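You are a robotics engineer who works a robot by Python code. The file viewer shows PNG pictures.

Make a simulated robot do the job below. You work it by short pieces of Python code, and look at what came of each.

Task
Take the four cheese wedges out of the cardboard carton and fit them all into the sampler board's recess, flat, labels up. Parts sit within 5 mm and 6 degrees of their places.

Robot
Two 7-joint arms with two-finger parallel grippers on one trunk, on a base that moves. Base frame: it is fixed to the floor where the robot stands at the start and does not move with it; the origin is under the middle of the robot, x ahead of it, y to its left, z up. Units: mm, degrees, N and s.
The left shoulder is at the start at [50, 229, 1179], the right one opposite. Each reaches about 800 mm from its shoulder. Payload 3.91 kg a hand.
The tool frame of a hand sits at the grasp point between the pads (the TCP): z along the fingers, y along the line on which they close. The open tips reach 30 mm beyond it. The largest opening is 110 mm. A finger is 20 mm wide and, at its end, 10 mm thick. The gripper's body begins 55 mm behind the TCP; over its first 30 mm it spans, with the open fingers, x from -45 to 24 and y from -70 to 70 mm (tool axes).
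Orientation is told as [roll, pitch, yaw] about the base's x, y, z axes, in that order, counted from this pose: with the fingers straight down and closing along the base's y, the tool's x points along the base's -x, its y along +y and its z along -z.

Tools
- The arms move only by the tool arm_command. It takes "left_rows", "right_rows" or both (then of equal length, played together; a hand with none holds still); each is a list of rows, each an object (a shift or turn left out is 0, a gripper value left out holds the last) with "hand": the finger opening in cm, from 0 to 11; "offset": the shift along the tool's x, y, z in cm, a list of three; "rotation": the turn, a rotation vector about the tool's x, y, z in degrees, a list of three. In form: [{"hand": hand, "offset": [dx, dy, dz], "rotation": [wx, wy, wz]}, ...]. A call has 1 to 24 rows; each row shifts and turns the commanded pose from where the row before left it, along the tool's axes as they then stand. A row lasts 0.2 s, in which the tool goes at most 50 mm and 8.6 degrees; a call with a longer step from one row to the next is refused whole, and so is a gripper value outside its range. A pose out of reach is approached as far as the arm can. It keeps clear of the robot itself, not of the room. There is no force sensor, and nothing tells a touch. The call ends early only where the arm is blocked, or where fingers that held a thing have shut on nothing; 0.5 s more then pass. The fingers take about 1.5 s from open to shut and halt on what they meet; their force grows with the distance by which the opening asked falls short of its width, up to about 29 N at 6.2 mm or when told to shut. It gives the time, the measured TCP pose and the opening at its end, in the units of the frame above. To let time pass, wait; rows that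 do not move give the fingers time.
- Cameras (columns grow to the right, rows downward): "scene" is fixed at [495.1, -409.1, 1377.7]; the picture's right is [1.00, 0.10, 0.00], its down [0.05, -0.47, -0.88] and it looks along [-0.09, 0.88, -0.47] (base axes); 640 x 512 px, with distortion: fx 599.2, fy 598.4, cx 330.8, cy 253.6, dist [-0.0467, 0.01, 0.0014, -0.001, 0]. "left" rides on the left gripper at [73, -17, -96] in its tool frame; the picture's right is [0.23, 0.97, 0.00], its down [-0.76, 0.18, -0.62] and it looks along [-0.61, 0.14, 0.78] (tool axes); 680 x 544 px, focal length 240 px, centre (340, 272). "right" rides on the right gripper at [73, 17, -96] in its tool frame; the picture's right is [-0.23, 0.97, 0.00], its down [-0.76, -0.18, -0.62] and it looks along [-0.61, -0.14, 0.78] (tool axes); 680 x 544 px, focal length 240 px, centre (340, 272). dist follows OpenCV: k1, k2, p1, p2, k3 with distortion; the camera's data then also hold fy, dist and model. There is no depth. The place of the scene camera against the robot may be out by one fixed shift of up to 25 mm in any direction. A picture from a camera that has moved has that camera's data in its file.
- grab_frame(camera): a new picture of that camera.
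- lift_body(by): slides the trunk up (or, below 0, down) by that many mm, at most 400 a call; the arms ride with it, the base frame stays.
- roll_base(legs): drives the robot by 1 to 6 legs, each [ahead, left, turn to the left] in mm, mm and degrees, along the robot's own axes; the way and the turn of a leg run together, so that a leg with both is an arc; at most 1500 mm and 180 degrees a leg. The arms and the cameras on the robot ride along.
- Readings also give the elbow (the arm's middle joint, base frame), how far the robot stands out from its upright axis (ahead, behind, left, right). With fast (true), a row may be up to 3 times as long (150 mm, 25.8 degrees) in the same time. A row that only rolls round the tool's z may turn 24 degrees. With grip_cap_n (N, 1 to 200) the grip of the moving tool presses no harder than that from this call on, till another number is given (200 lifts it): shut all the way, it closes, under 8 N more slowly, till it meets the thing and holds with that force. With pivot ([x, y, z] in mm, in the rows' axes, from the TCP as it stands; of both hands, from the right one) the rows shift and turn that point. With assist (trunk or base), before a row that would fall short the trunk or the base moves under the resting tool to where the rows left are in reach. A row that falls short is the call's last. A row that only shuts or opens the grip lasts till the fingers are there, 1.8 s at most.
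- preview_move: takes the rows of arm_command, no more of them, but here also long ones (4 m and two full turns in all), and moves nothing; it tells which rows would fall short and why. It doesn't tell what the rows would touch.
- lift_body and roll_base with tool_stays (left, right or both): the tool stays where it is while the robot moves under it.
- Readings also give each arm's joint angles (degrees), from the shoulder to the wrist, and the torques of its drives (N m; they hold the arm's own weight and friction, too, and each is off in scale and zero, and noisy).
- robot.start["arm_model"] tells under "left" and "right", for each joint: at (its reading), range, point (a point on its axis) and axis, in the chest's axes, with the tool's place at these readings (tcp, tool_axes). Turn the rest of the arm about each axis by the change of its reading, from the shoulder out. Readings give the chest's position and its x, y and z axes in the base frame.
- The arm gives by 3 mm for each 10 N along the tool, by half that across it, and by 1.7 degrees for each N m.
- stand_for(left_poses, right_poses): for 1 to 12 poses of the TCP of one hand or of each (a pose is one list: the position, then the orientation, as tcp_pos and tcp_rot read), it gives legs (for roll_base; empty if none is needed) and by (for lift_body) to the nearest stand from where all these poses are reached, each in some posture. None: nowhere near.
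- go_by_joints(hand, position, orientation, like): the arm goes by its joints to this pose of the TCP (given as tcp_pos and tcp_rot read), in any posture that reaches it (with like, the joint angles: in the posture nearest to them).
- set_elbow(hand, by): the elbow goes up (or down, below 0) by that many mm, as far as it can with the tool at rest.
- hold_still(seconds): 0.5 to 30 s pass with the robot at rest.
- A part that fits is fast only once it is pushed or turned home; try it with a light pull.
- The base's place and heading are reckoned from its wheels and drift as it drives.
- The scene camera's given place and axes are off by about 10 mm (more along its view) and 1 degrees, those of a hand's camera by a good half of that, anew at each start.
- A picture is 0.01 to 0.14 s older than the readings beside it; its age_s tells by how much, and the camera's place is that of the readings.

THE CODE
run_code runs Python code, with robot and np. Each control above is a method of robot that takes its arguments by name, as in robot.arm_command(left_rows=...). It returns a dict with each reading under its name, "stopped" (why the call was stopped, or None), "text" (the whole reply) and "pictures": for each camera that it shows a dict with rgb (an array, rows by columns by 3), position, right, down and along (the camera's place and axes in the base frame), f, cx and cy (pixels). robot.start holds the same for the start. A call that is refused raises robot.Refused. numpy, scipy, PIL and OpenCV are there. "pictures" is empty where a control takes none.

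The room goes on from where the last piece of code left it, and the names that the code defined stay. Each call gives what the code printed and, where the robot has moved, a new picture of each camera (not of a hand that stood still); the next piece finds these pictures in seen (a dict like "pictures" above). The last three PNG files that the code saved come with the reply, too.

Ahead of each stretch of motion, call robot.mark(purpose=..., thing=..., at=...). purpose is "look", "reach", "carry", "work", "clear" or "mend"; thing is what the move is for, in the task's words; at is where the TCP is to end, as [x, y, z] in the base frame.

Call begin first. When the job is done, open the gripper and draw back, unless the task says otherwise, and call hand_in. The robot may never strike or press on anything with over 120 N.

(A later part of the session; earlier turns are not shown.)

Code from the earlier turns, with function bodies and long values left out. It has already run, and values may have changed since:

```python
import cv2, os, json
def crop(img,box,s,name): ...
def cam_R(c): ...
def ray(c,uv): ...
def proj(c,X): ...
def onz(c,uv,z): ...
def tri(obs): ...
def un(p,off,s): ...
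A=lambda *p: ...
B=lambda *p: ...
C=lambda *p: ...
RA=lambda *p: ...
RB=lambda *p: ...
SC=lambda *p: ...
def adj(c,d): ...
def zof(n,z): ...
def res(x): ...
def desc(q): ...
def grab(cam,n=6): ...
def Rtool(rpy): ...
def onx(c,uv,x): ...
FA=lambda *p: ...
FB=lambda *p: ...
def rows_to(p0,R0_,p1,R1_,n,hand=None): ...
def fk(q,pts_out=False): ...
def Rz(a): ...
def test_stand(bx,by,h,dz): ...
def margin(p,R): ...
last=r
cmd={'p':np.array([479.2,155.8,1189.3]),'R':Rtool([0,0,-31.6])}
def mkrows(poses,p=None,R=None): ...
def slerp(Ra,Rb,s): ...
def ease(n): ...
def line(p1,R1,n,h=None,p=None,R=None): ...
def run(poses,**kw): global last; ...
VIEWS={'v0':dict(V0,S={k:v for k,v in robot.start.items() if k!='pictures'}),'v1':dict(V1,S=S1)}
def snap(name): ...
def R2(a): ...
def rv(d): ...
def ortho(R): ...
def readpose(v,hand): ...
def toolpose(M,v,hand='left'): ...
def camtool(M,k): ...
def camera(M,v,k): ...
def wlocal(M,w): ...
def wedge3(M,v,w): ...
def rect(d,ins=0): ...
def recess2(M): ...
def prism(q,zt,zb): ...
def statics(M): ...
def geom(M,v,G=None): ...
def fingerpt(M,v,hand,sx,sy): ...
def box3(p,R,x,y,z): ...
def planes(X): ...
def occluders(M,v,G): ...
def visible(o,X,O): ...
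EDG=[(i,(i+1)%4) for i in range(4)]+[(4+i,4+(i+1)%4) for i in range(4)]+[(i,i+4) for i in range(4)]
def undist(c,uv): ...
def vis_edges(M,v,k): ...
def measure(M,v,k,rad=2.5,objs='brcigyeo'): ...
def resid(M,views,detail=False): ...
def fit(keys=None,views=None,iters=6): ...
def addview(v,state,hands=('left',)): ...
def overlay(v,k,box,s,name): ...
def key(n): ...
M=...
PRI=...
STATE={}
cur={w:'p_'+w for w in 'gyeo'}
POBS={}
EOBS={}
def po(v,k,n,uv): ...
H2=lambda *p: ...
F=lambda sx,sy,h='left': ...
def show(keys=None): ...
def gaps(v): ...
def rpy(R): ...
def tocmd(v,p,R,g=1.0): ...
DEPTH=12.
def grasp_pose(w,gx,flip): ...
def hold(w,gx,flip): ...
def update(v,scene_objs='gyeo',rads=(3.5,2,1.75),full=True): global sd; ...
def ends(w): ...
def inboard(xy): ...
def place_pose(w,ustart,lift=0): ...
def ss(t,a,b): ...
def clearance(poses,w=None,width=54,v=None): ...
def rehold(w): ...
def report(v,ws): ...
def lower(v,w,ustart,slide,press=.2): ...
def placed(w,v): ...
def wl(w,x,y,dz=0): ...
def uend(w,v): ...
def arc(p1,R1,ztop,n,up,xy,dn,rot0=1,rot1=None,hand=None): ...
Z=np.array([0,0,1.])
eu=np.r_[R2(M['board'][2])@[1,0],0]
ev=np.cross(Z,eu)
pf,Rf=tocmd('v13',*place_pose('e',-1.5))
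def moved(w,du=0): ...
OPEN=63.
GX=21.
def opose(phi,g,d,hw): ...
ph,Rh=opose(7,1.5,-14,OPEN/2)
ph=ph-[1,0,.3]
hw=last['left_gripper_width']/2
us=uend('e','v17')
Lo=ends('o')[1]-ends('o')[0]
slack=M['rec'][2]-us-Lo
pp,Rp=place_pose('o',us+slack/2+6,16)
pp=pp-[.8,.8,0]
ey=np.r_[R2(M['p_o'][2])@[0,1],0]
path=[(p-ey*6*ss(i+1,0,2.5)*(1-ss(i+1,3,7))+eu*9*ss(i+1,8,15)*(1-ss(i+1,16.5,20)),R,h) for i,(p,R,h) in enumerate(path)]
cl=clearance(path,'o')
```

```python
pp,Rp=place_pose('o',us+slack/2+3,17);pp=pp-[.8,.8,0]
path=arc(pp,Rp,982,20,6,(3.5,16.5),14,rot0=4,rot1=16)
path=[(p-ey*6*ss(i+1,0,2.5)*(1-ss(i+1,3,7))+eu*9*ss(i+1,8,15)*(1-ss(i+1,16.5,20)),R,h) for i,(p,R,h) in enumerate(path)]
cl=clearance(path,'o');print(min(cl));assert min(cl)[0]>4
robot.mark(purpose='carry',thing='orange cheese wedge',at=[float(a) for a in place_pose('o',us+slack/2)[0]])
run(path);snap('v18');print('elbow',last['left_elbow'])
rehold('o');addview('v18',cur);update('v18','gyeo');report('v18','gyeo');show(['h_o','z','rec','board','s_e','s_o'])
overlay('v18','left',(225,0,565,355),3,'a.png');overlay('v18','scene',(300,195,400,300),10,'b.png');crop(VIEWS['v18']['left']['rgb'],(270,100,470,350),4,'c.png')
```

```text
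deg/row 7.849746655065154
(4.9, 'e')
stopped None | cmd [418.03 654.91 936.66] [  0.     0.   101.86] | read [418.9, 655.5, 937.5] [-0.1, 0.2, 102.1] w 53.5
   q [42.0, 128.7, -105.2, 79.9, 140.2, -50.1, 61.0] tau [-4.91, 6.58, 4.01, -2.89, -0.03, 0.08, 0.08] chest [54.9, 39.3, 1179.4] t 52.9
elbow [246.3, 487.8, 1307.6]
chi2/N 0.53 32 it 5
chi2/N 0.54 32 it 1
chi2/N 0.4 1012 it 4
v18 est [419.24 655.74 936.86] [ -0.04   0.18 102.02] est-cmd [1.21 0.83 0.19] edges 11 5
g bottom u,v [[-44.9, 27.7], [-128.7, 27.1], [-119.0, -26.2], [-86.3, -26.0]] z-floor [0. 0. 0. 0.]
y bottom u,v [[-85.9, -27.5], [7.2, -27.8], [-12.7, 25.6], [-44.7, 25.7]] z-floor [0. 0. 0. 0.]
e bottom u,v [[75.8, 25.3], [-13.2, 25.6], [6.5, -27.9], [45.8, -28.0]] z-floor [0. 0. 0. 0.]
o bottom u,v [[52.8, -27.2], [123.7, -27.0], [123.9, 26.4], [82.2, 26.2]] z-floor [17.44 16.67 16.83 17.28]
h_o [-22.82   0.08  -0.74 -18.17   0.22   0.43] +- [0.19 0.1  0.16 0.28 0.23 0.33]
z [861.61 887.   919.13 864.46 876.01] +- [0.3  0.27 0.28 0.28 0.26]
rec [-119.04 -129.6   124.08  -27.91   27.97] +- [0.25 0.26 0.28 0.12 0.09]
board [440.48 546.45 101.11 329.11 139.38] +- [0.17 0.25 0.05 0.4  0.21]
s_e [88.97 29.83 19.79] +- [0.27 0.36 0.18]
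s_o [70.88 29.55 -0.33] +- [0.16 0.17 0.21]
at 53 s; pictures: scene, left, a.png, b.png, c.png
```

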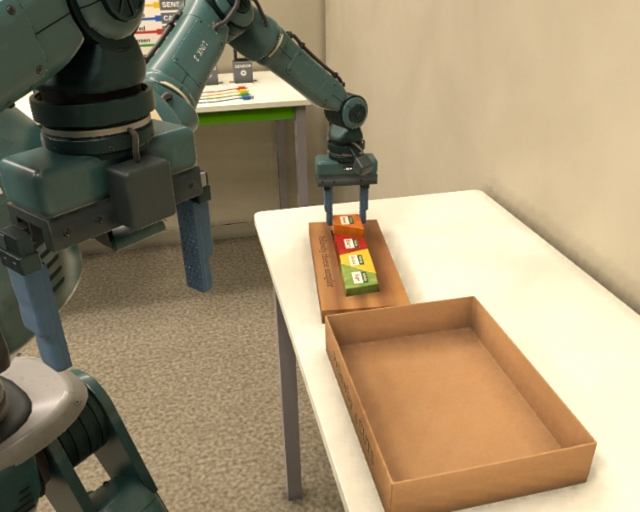

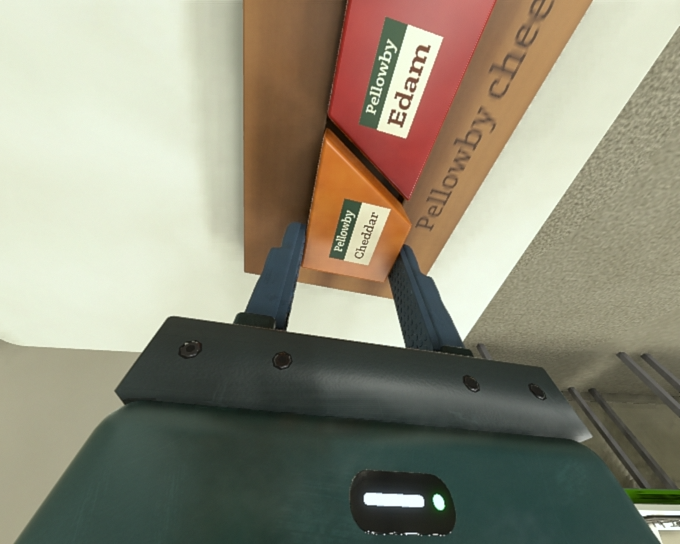

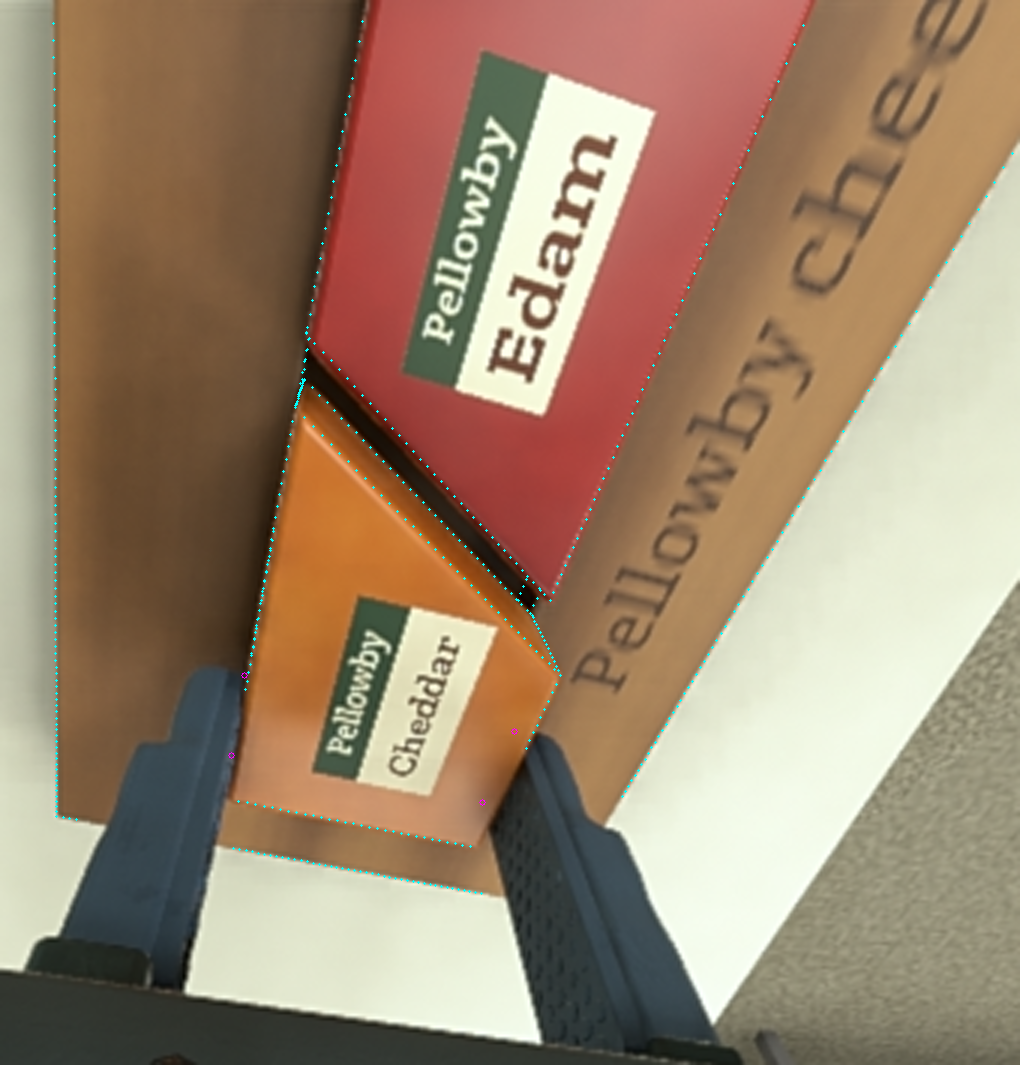

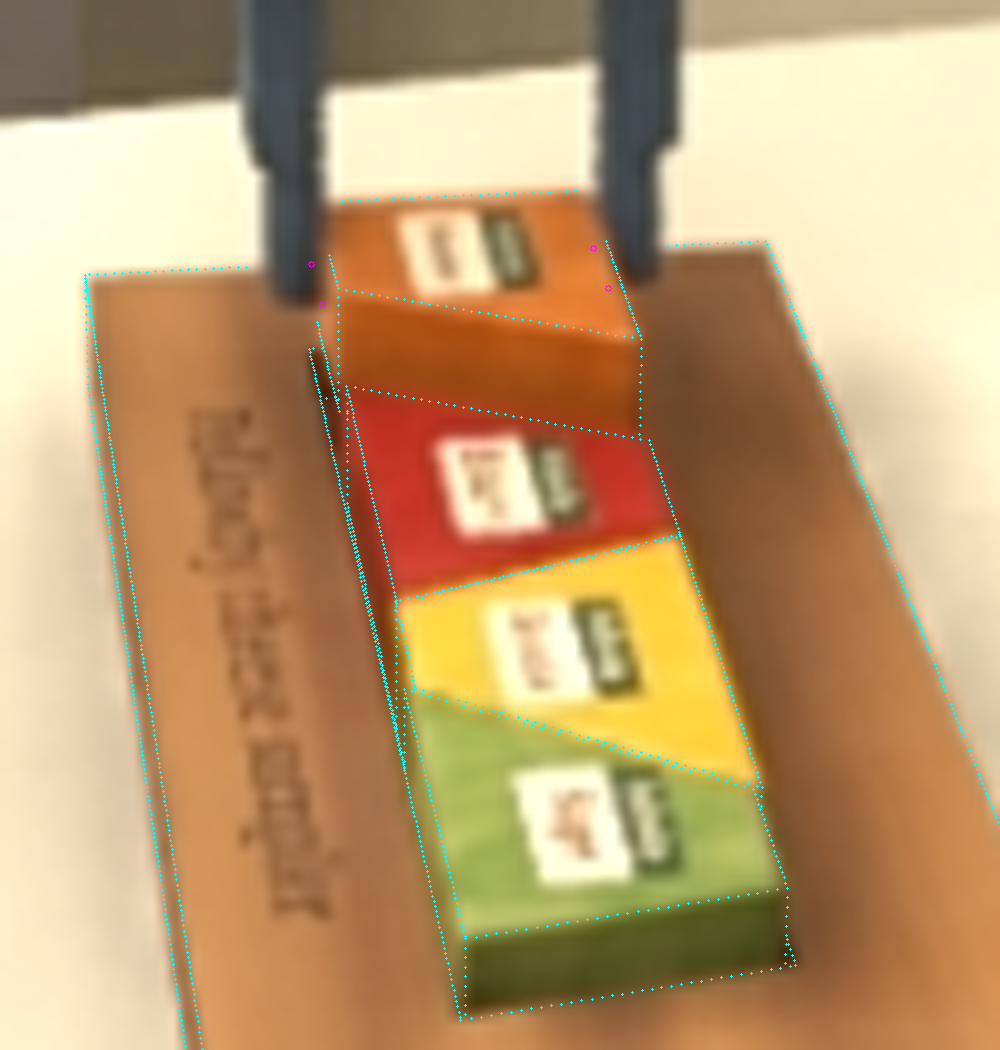

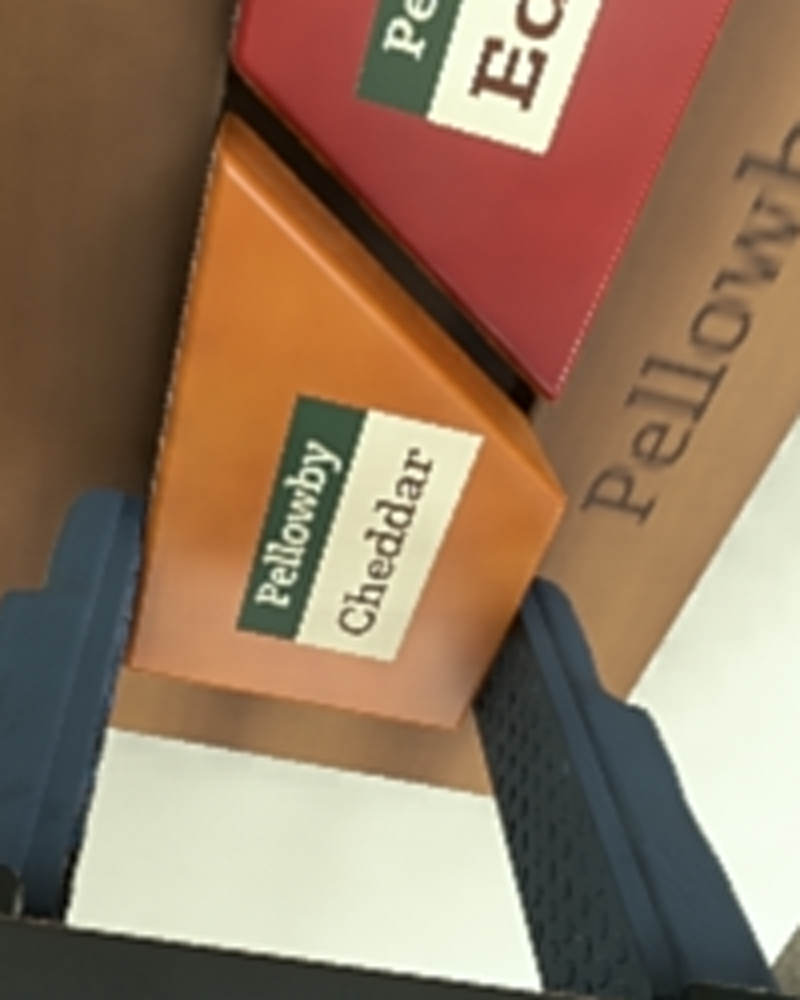

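```python
pf=cmd['p']-3.2*eu+.55*ev-17*Z;Rf=cmd['R'].copy()
path=[(pf+eu*a+Z*b,Rf,None) for a,b in[(.8,15.5),(0,12.8),(0,9.5),(0,5.5),(0,2),(0,0)]]
robot.mark(purpose='carry',thing='orange cheese wedge',at=[float(a) for a in pf])
run(path);snap('v19')
rehold('o');addview('v19',cur);update('v19','gyeo');report('v19','gyeo');show(['h_o'])
overlay('v19','left',(215,0,565,355),3,'a.png');crop(VIEWS['v19']['scene']['rgb'],(300,195,400,310),9,'b.png')
```

```text
stopped None | cmd [418.1  651.67 919.66] [  0.     0.   101.86] | read [419.9, 653.7, 920.6] [-0.1, 0.1, 102.1] w 53.5
   q [42.9, 127.0, -107.1, 80.0, 139.9, -47.9, 61.5] tau [-3.84, 6.6, 3.67, -2.88, 0.03, 0.03, 0.02] chest [54.9, 39.3, 1179.4] t 54.4
chi2/N 0.17 28 it 3
chi2/N 0.2 28 it 1
chi2/N 0.4 1040 it 3
v19 est [419.7  652.81 920.21] [ -0.01   0.15 101.99] est-cmd [1.6  1.15 0.55] edges 10 4
g bottom u,v [[-44.9, 27.7], [-128.8, 27.1], [-119.0, -26.2], [-86.3, -26.0]] z-floor [0. 0. 0. 0.]
y bottom u,v [[-85.9, -27.5], [7.1, -27.8], [-12.8, 25.6], [-44.8, 25.7]] z-floor [0. 0. 0. 0.]
e bottom u,v [[75.8, 25.6], [-13.2, 25.4], [6.7, -28.0], [46.0, -27.9]] z-floor [0. 0. 0. 0.]
o bottom u,v [[49.8, -27.0], [120.7, -26.8], [120.8, 26.6], [79.1, 26.4]] z-floor [0.87 0.08 0.25 0.72]
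h_o [-22.87   0.16  -0.68 -18.1    0.21   0.49] +- [0.2  0.11 0.2  0.32 0.24 0.47]
at 54 s; pictures: scene, left, a.png, b.png
```

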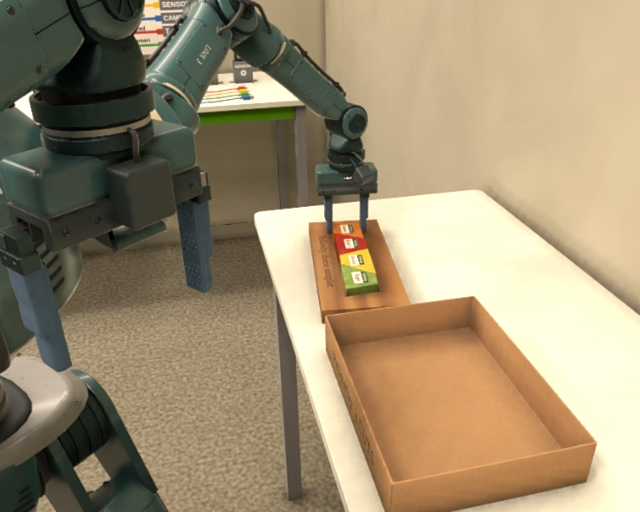

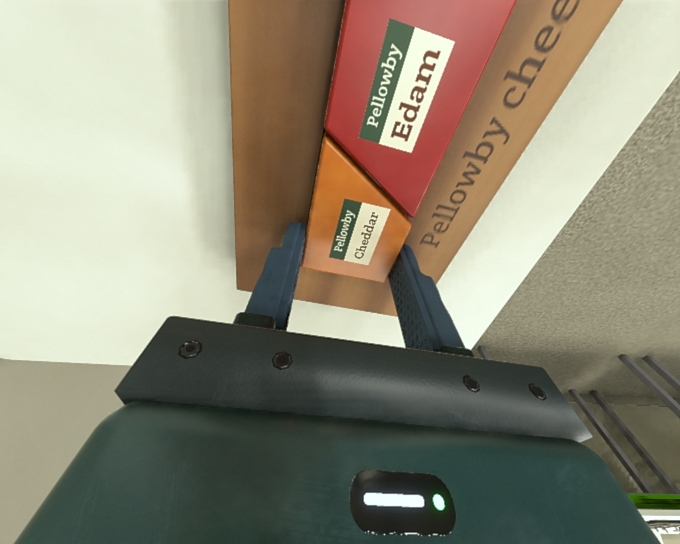

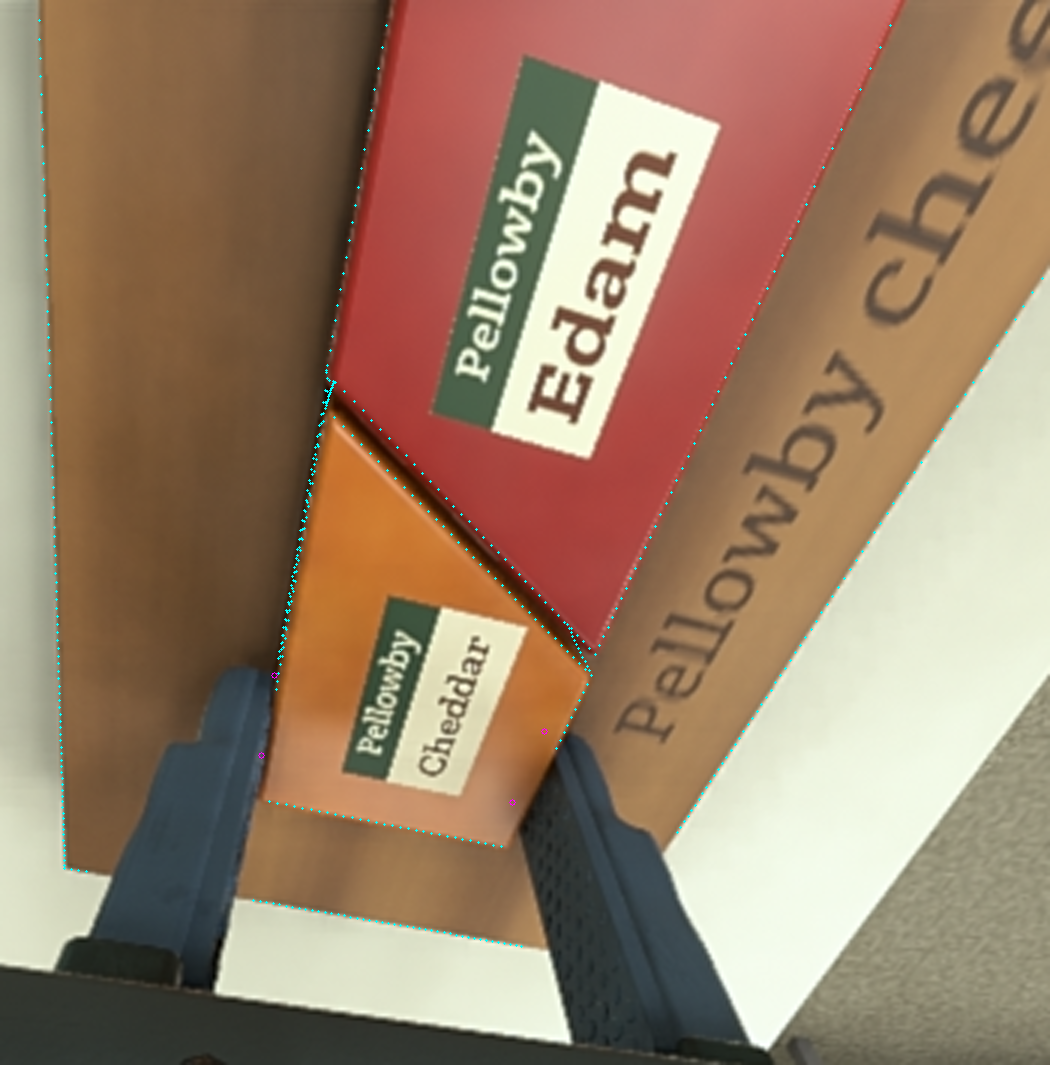

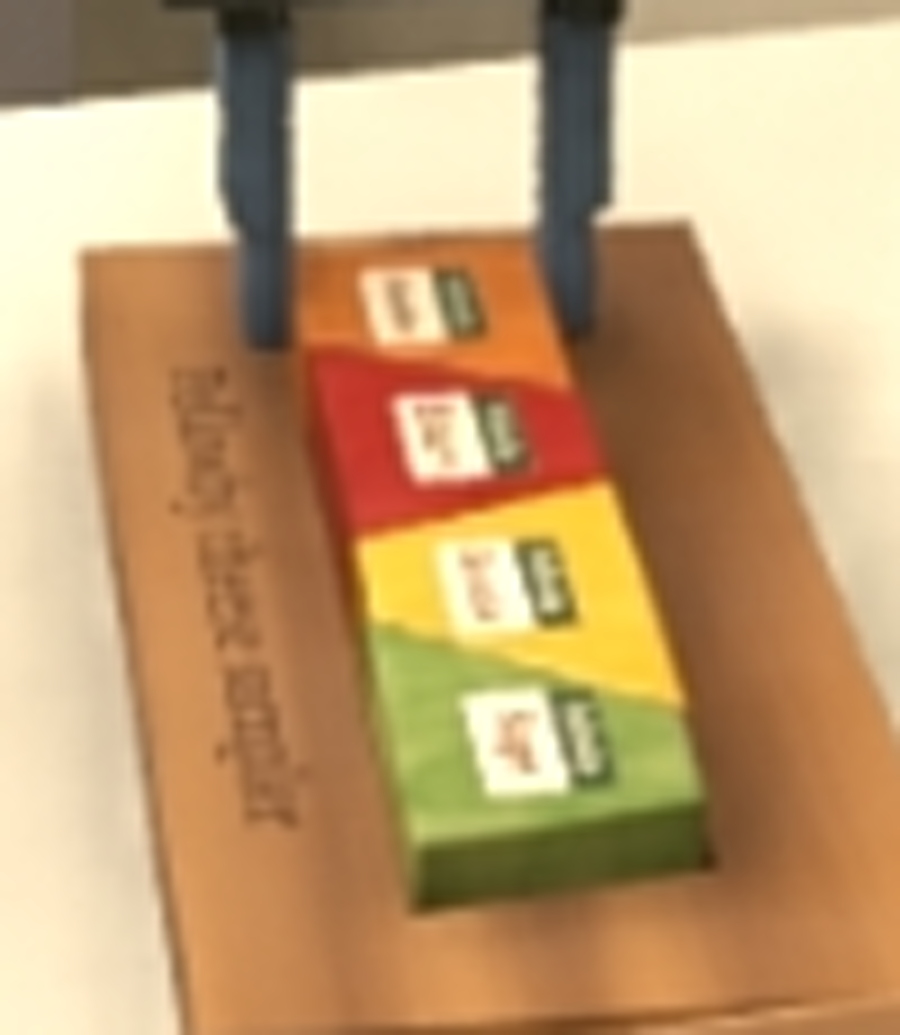

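```python
import copy
Mb=copy.deepcopy(M);resid_old=resid
def deviations(v):
    G=geom(M,v);u0=(M['rec'][0]+M['rec'][1])/2;vc=(M['rec'][3]+M['rec'][4])/2;Ls=[ends(w)[1]-ends(w)[0] for w in 'gyeo'];S=M['rec'][2]-u0-sum(Ls);print('slack',round(S,2),'lengths',np.array(Ls))
    for nm,wt in(('equal',[1.015,1.27,1.06,1.14,1]),('ends only',[1,0,0,0,1]),('inner double',[1.015,2.54,2.12,2.28,1])):
        g=S*np.array(wt)/sum(wt);u=u0;out=[]
        for i,w in enumerate('gyeo'):
            u+=g[i];c=inboard(G[w][:4]).mean(0);d=c-[u+Ls[i]/2,vc];u+=Ls[i];out.append((w,d.round(1).tolist(),round(float(np.hypot(*d)),1)))
        print(nm,out)
deviations('v19')
FACE={}
for i,j in EDG:
    FACE[i,j]=(2+i,2+(i-1)%4) if j==i+4 else ((0,2+i) if i<4 else (1,2+i-4))
GE={}
def prep():
    for (v,k),E in EOBS.items():
        c=camera(M,v,k);G=geom(M,v);PL={w:planes(G[w]) for w in 'gyeo'};sh=np.zeros((len(E),3));sg=np.array([e[4] for e in E])
        for a,e in enumerate(E):
            if e[0] not in 'gyeo': continue
            n1,n2=[PL[e[0]][f,:3] for f in FACE[e[1],e[2]]];A_,B_=G[e[0]][e[1]],G[e[0]][e[2]];o=c['position']-A_
            if (o@n1>0)!=(o@n2>0):
                m=np.cross(B_-A_,o);m/=np.linalg.norm(m);m*=np.sign(m@(n1+n2));sh[a]=m-n1-n2
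            else: sh[a]=-(n1+n2)*.293;sg[a]=np.hypot(sg[a],.7*c['f']/np.linalg.norm(o))
        GE[v,k]=(sh,sg)
def resid(M,views,detail=False):
    r=[];G0=statics(M);det=[]
    for v in views:
        G=geom(M,v,G0)
        for k in('scene','left','right'):
            if (v,k) not in EOBS and (v,k) not in POBS: continue
            c=camera(M,v,k);Rc=cam_R(c);E=EOBS.get((v,k),[])
            if E:
                sh,sg=GE[v,k];sh=sh*M['fil'][0]
                A_=(np.array([G[e[0]][e[1]] for e in E])+sh-c['position'])@Rc.T;B_=(np.array([G[e[0]][e[2]] for e in E])+sh-c['position'])@Rc.T
                l=np.cross(A_,B_);l/=np.hypot(l[:,0],l[:,1])[:,None]
                d=np.einsum('ijk,ik->ij',np.array([e[3] for e in E]),l)*c['f'];r.append((d/sg[:,None]).ravel())
                if detail: det+=[(v,k,e[:3],dd,s_) for e,dd,s_ in zip(E,d,sg)]
            Q=[o for o in POBS.get((v,k),[]) if o[0][0]=='f']
            if Q: r.append(((proj(c,[fingerpt(M,v,*o[0][1:]) for o in Q])-np.array([o[1] for o in Q]))/.5).ravel())
    return det if detail else np.concatenate(r)
M['fil']=np.array([1.2]);PRI['fil']=(np.array([1.2]),[1.]);prep();sd=fit(iters=10)
show(['fil','wh','z','rec','s_g','s_y','s_e','s_o','q_g','q_y','q_e']);report('v19','gyeo');deviations('v19')
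```

```text
slack 7.16 lengths [58.28 62.54 64.17 56.27]
equal [('g', [-0.9, 0.6], 1.1), ('y', [-2.3, -1.0], 2.5), ('e', [-4.1, -1.2], 4.3), ('o', [-1.7, -0.3], 1.8)]
ends only [('g', [-3.1, 0.6], 3.2), ('y', [-2.9, -1.0], 3.0), ('e', [-3.3, -1.2], 3.6), ('o', [0.5, -0.3], 0.6)]
inner double [('g', [-0.4, 0.6], 0.7), ('y', [-2.1, -1.0], 2.3), ('e', [-4.3, -1.2], 4.5), ('o', [-2.2, -0.3], 2.3)]
chi2/N 0.33 1040 it 4
fil [-0.1] +- [0.1]
wh [53.29 25.68] +- [0.08 0.12]
z [861.51 886.89 919.14 864.48 875.94] +- [0.3  0.27 0.28 0.28 0.27]
rec [-119.09 -129.63  124.01  -27.95   27.95] +- [0.24 0.24 0.27 0.13 0.09]
s_g [83.63 41.79  9.28] +- [0.2  0.23 0.21]
s_y [92.92 40.8  19.95] +- [0.22 0.23 0.24]
s_e [88.78 29.89 19.69] +- [0.27 0.32 0.22]
s_o [70.81 29.56 -0.33] +- [0.16 0.21 0.2 ]
q_g [456.55 461.41 -78.44] +- [0.14 0.21 0.12]
q_y [449.03 508.27 100.98] +- [0.15 0.24 0.14]
q_e [435.65 577.54 -78.72] +- [0.18 0.27 0.18]
g bottom u,v [[-45.0, 27.6], [-128.6, 27.0], [-119.0, -26.3], [-86.4, -26.0]] z-floor [0. 0. 0. 0.]
y bottom u,v [[-85.7, -27.6], [7.2, -27.8], [-12.6, 25.5], [-44.8, 25.6]] z-floor [0. 0. 0. 0.]
e bottom u,v [[75.7, 25.5], [-13.1, 25.2], [6.7, -28.0], [45.9, -27.9]] z-floor [0. 0. 0. 0.]
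o bottom u,v [[49.7, -27.0], [120.5, -26.8], [120.7, 26.5], [79.1, 26.3]] z-floor [0.86 0.06 0.23 0.7 ]
slack 7.53 lengths [58.09 62.54 64.   56.2 ]
equal [('g', [-0.8, 0.6], 1.0), ('y', [-2.1, -1.1], 2.4), ('e', [-4.1, -1.3], 4.3), ('o', [-1.8, -0.3], 1.8)]
ends only [('g', [-3.2, 0.6], 3.3), ('y', [-2.8, -1.1], 3.0), ('e', [-3.2, -1.3], 3.5), ('o', [0.6, -0.3], 0.7)]
inner double [('g', [-0.3, 0.6], 0.6), ('y', [-2.0, -1.1], 2.2), ('e', [-4.2, -1.3], 4.4), ('o', [-2.3, -0.3], 2.3)]
at 54 s; pictures: none, as the robot has not moved
```

```python
resid=resid_old;M.clear();M.update(Mb)
robot.mark(purpose='clear',thing='orange cheese wedge',at=[float(a) for a in cmd['p']-115*eu+100*Z])
p_=cmd['p'].copy();R_=cmd['R'].copy()
path=[(p_,R_,80)]+[(p_+100*Z*ss(i,-.5,6.5)-115*eu*ss(i,1,7),R_,80) for i in range(1,8)]
run(path);snap('v20')
placed('o','v19');addview('v20',cur);update('v20','gyeo');report('v20','gyeo');deviations('v20')
overlay('v20','left',(260,10,500,345),4,'a.png');crop(VIEWS['v20']['left']['rgb'],(280,10,480,345),4,'b.png');overlay('v20','scene',(300,205,420,330),8,'c.png')
```

```text
stopped None | cmd [ 440.29  538.83 1019.66] [  0.     0.   101.86] | read [443.2, 540.7, 1021.6] [0.0, 0.0, 102.0] w 79.6
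   q [27.8, 144.3, -84.6, 105.2, 138.1, -50.0, 78.7] tau [-2.1, 5.99, 4.0, -2.73, 0.03, 0.06, 0.07] chest [54.8, 39.2, 1179.4] t 56.8
chi2/N 0.69 32 it 4
chi2/N 0.56 28 it 3
chi2/N 0.4 1068 it 2
v20 est [ 442.58  540.45 1021.22] [ -0.03   0.   102.  ] est-cmd [2.29 1.62 1.55] edges 10 4
   ('left', ('b', 0, 1), array([0.94, 0.86]))
   ('left', ('e', 2, 3), array([-1.21, -1.25]))
g bottom u,v [[-44.9, 27.7], [-128.8, 27.1], [-119.0, -26.2], [-86.3, -26.0]] z-floor [0. 0. 0. 0.]
y bottom u,v [[-85.9, -27.5], [7.2, -27.8], [-12.7, 25.6], [-44.8, 25.8]] z-floor [0. 0. 0. 0.]
e bottom u,v [[75.8, 25.5], [-13.2, 25.5], [6.6, -27.9], [45.9, -27.9]] z-floor [0. 0. 0. 0.]
o bottom u,v [[49.9, -26.8], [120.8, -26.8], [121.1, 26.5], [79.5, 26.6]] z-floor [0. 0. 0. 0.]
slack 7.2 lengths [58.25 62.55 64.16 56.27]
equal [('g', [-0.9, 0.6], 1.1), ('y', [-2.3, -1.0], 2.5), ('e', [-4.2, -1.2], 4.3), ('o', [-1.8, -0.2], 1.9)]
ends only [('g', [-3.1, 0.6], 3.2), ('y', [-2.9, -1.0], 3.0), ('e', [-3.4, -1.2], 3.6), ('o', [0.4, -0.2], 0.5)]
inner double [('g', [-0.3, 0.6], 0.7), ('y', [-2.1, -1.0], 2.3), ('e', [-4.3, -1.2], 4.5), ('o', [-2.4, -0.2], 2.4)]
at 57 s; pictures: scene, left, a.png, b.png, c.png
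```

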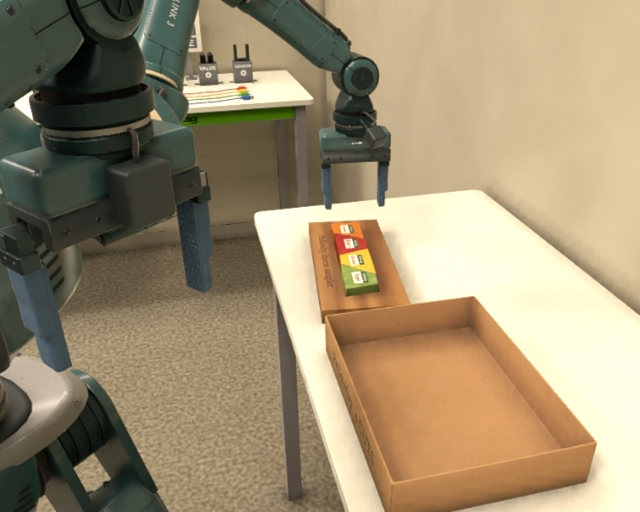

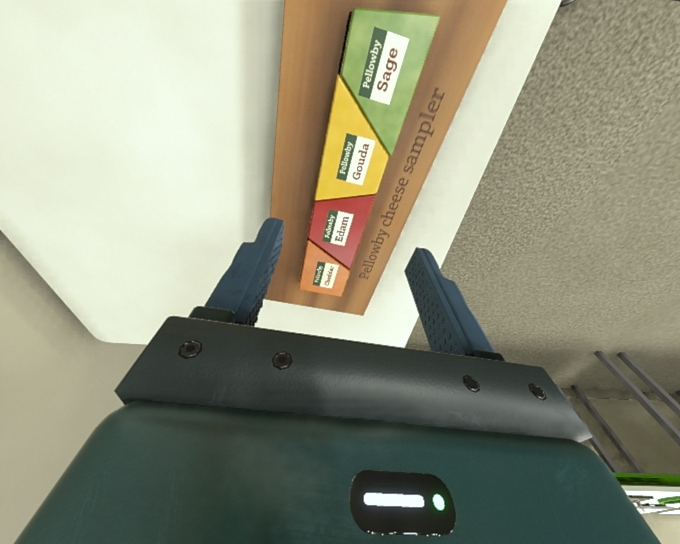

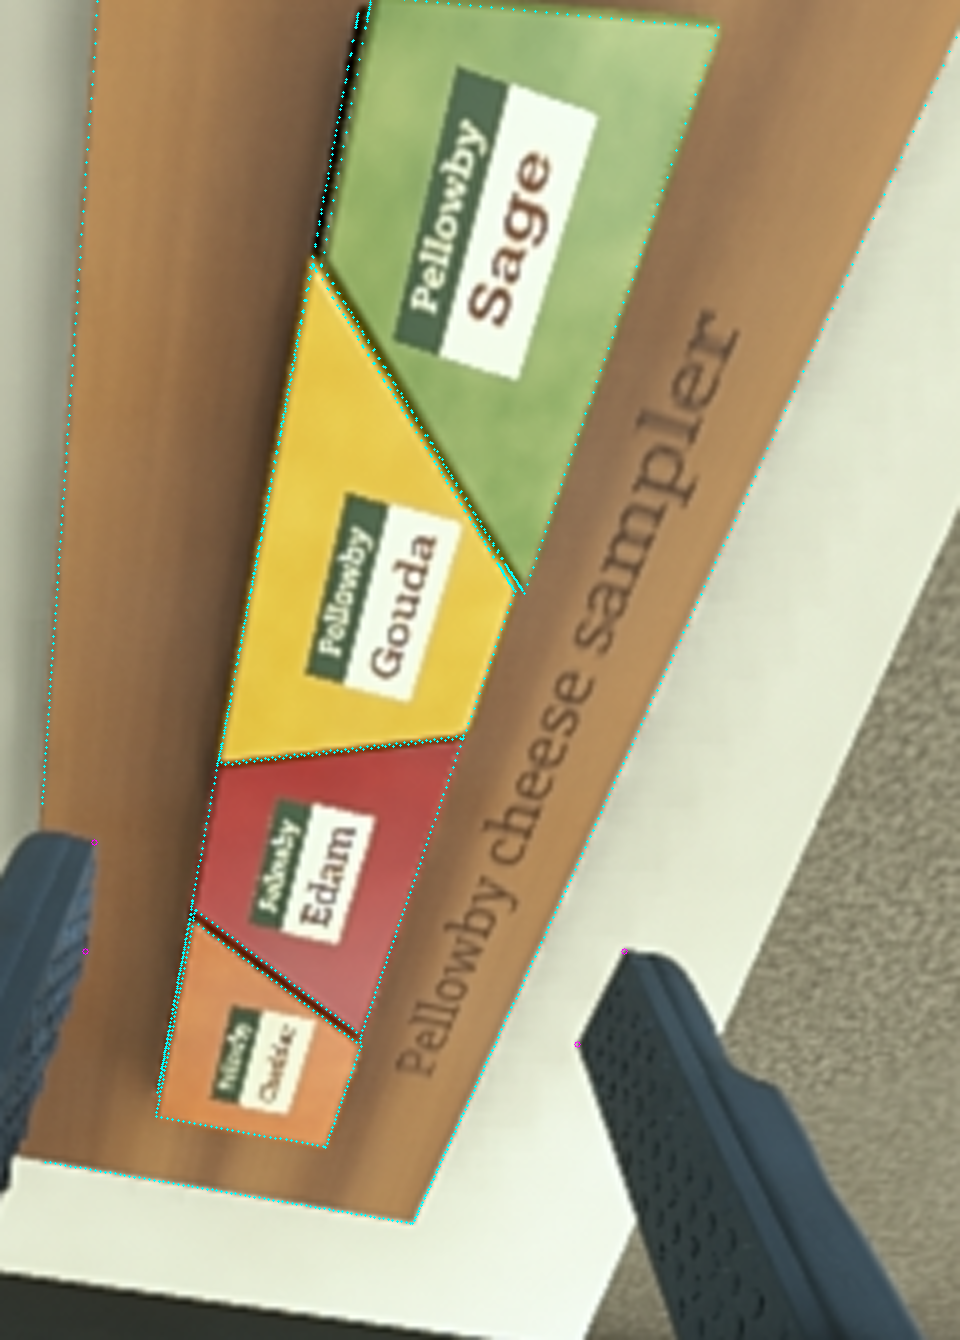

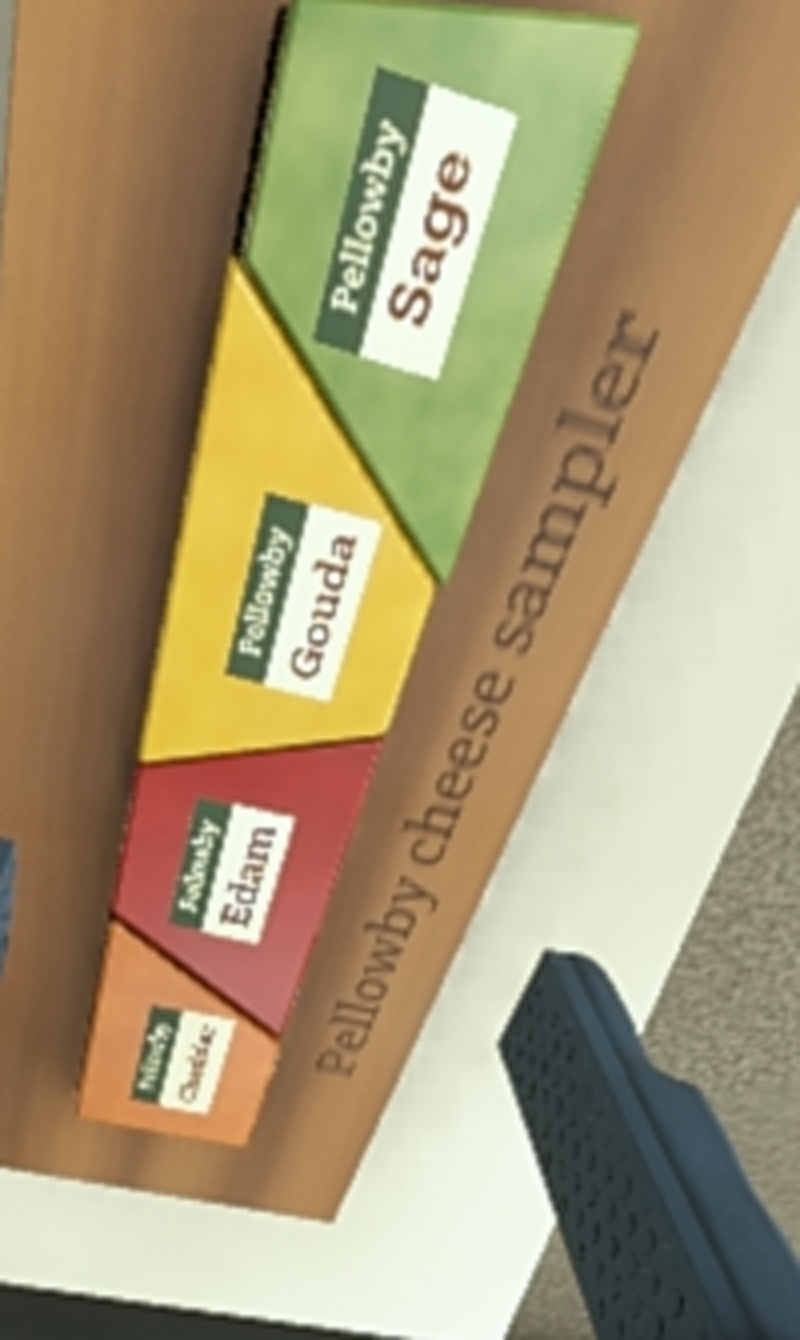

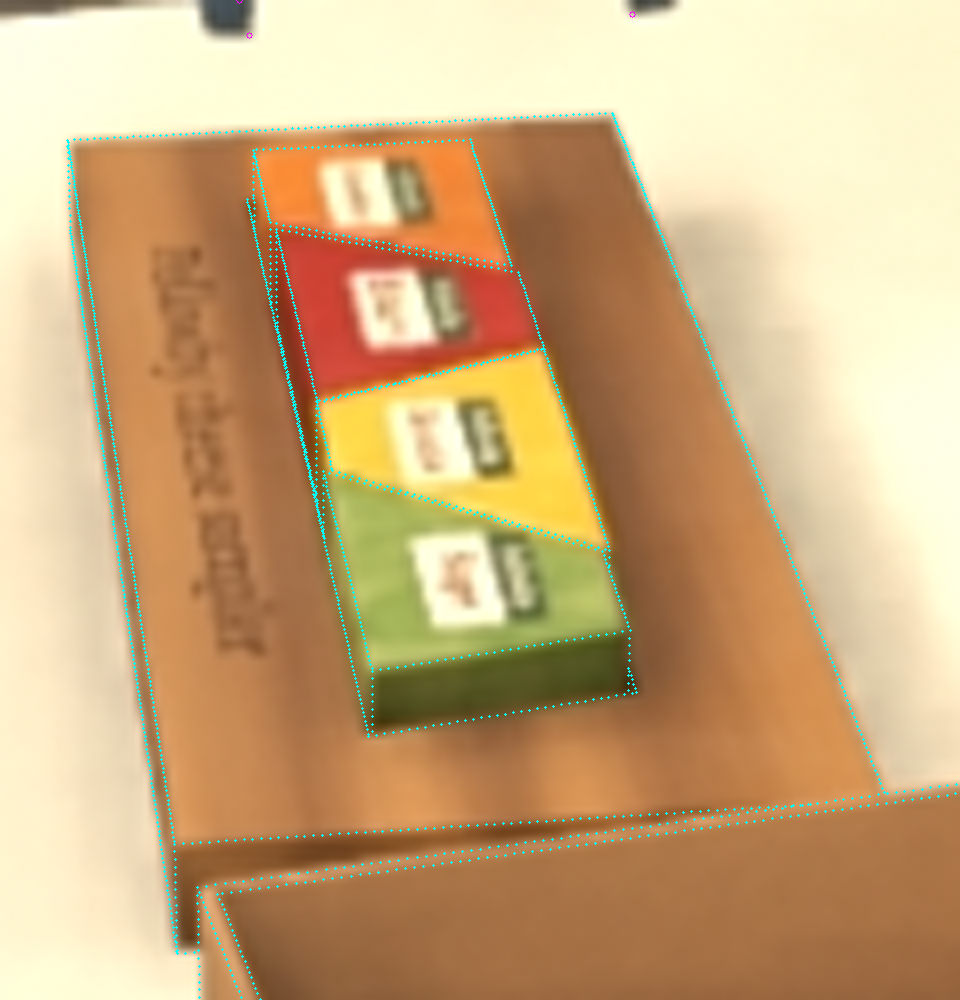

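```python
def label(v,w,ps,off,s):
    X=geom(M,v)[w];c=camera(M,v,'left');Y=np.array([onz(c,un(p,off,s),X[:4,2].mean()) for p in ps]);e=X[1,:2]-X[0,:2];th=np.degrees(np.arctan2(e[1],e[0]))
    loc=(Y[:,:2]-X[0,:2])@R2(th)+wlocal(M,w)[0];print(v,w,'label centre in wedge',loc.mean(0),'size',np.linalg.norm(np.roll(loc,-1,0)-loc,axis=1))
label('v11','e',[(515,439),(666,468),(606,651),(477,625)],(205,100),4)
label('v12','e',[(521,524),(694,557),(621,751),(472,722)],(205,100),4)
label('v15','e',[(401,557),(617,598),(525,842),(342,803)],(255,120),5)
label('v18','e',[(483,51),(655,112),(544,416),(402,373)],(225,0),3)
label('v19','e',[(524,56),(720,125),(589,459),(432,412)],(215,0),3)
for w,ps in dict(g=[(377,67),(518,116),(437,380),(313,339)],y=[(266,492),(381,523),(328,703),(225,675)],e=[(199,799),(295,816),(257,945),(169,925)],o=[(154,1007),(235,1019),(207,1115),(131,1099)]).items():
    label('v20',w,ps,(280,10),4);m=cv2.moments(wlocal(M,w).astype(np.float32));print('   centroid',round(m['m10']/m['m00'],2),round(m['m01']/m['m00'],2),'turn',round((M['q_'+w][2]-M['board'][2]+90)%180-90,1))
d=np.abs(VIEWS['v20']['scene']['img']-VIEWS['v0']['scene']['img']).max(2)
crop(np.clip(d*4,0,255).astype(np.uint8),(290,190,620,512),3,'a.png')
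```

```text
v11 e label centre in wedge [ 2.51 -0.72] size [24.4  36.9  23.97 35.92]
v12 e label centre in wedge [ 2.31 -0.47] size [24.4  37.11 24.62 36.07]
v15 e label centre in wedge [ 0.95 -0.9 ] size [24.11 37.06 24.1  35.51]
v18 e label centre in wedge [ 2.08 -0.88] size [23.93 36.41 24.06 36.01]
v19 e label centre in wedge [ 2.1  -0.82] size [24.05 36.44 24.05 35.89]
v20 g label centre in wedge [10.35 -0.47] size [24.   36.2  24.   35.68]
   centroid 6.9 -3.91 turn 0.4
v20 y label centre in wedge [3.59 0.01] size [23.73 36.81 23.75 36.11]
   centroid 4.37 -4.34 turn -0.2
v20 e label centre in wedge [ 1.69 -0.78] size [23.43 37.65 23.82 35.9 ]
   centroid 2.2 -3.45 turn 0.0
v20 o label centre in wedge [6.9  0.32] size [22.89 37.5  23.59 35.27]
   centroid 6.81 -2.31 turn -0.1
at 57 s; pictures: a.png
```

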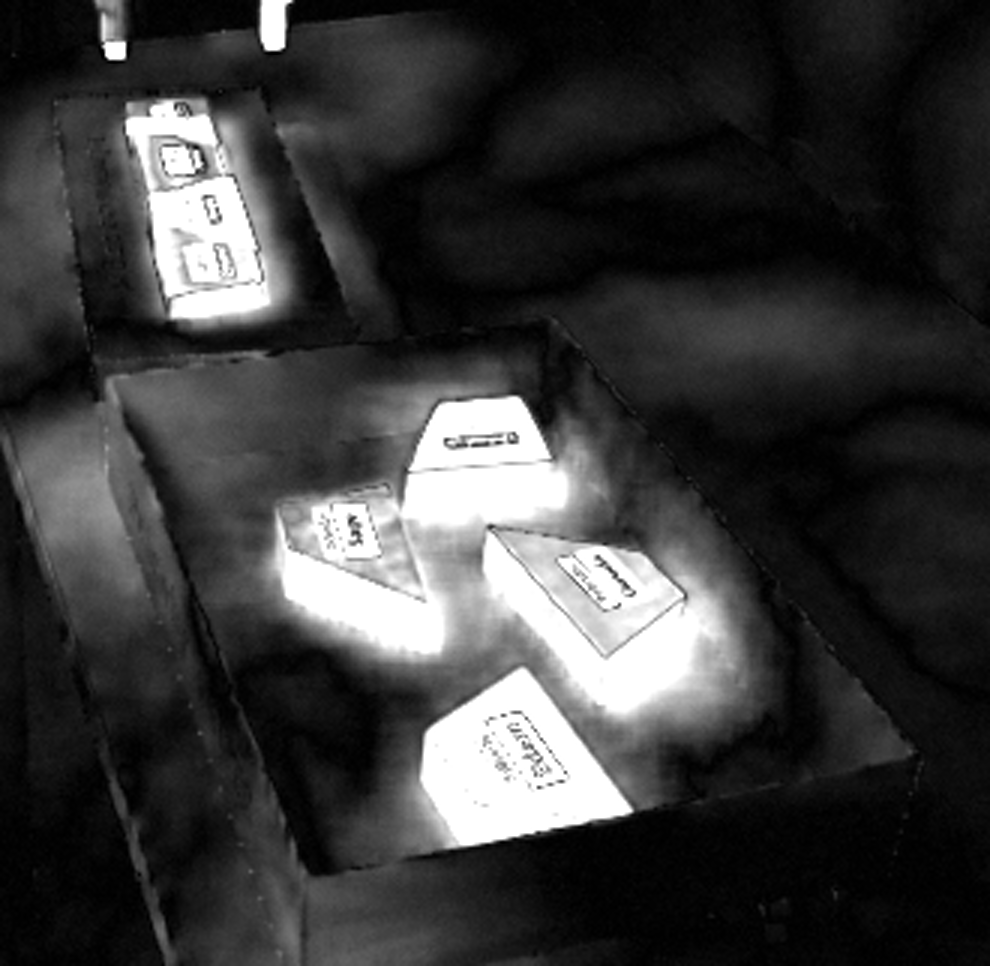

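Request:
hand_in()

```text
Handed in.
```

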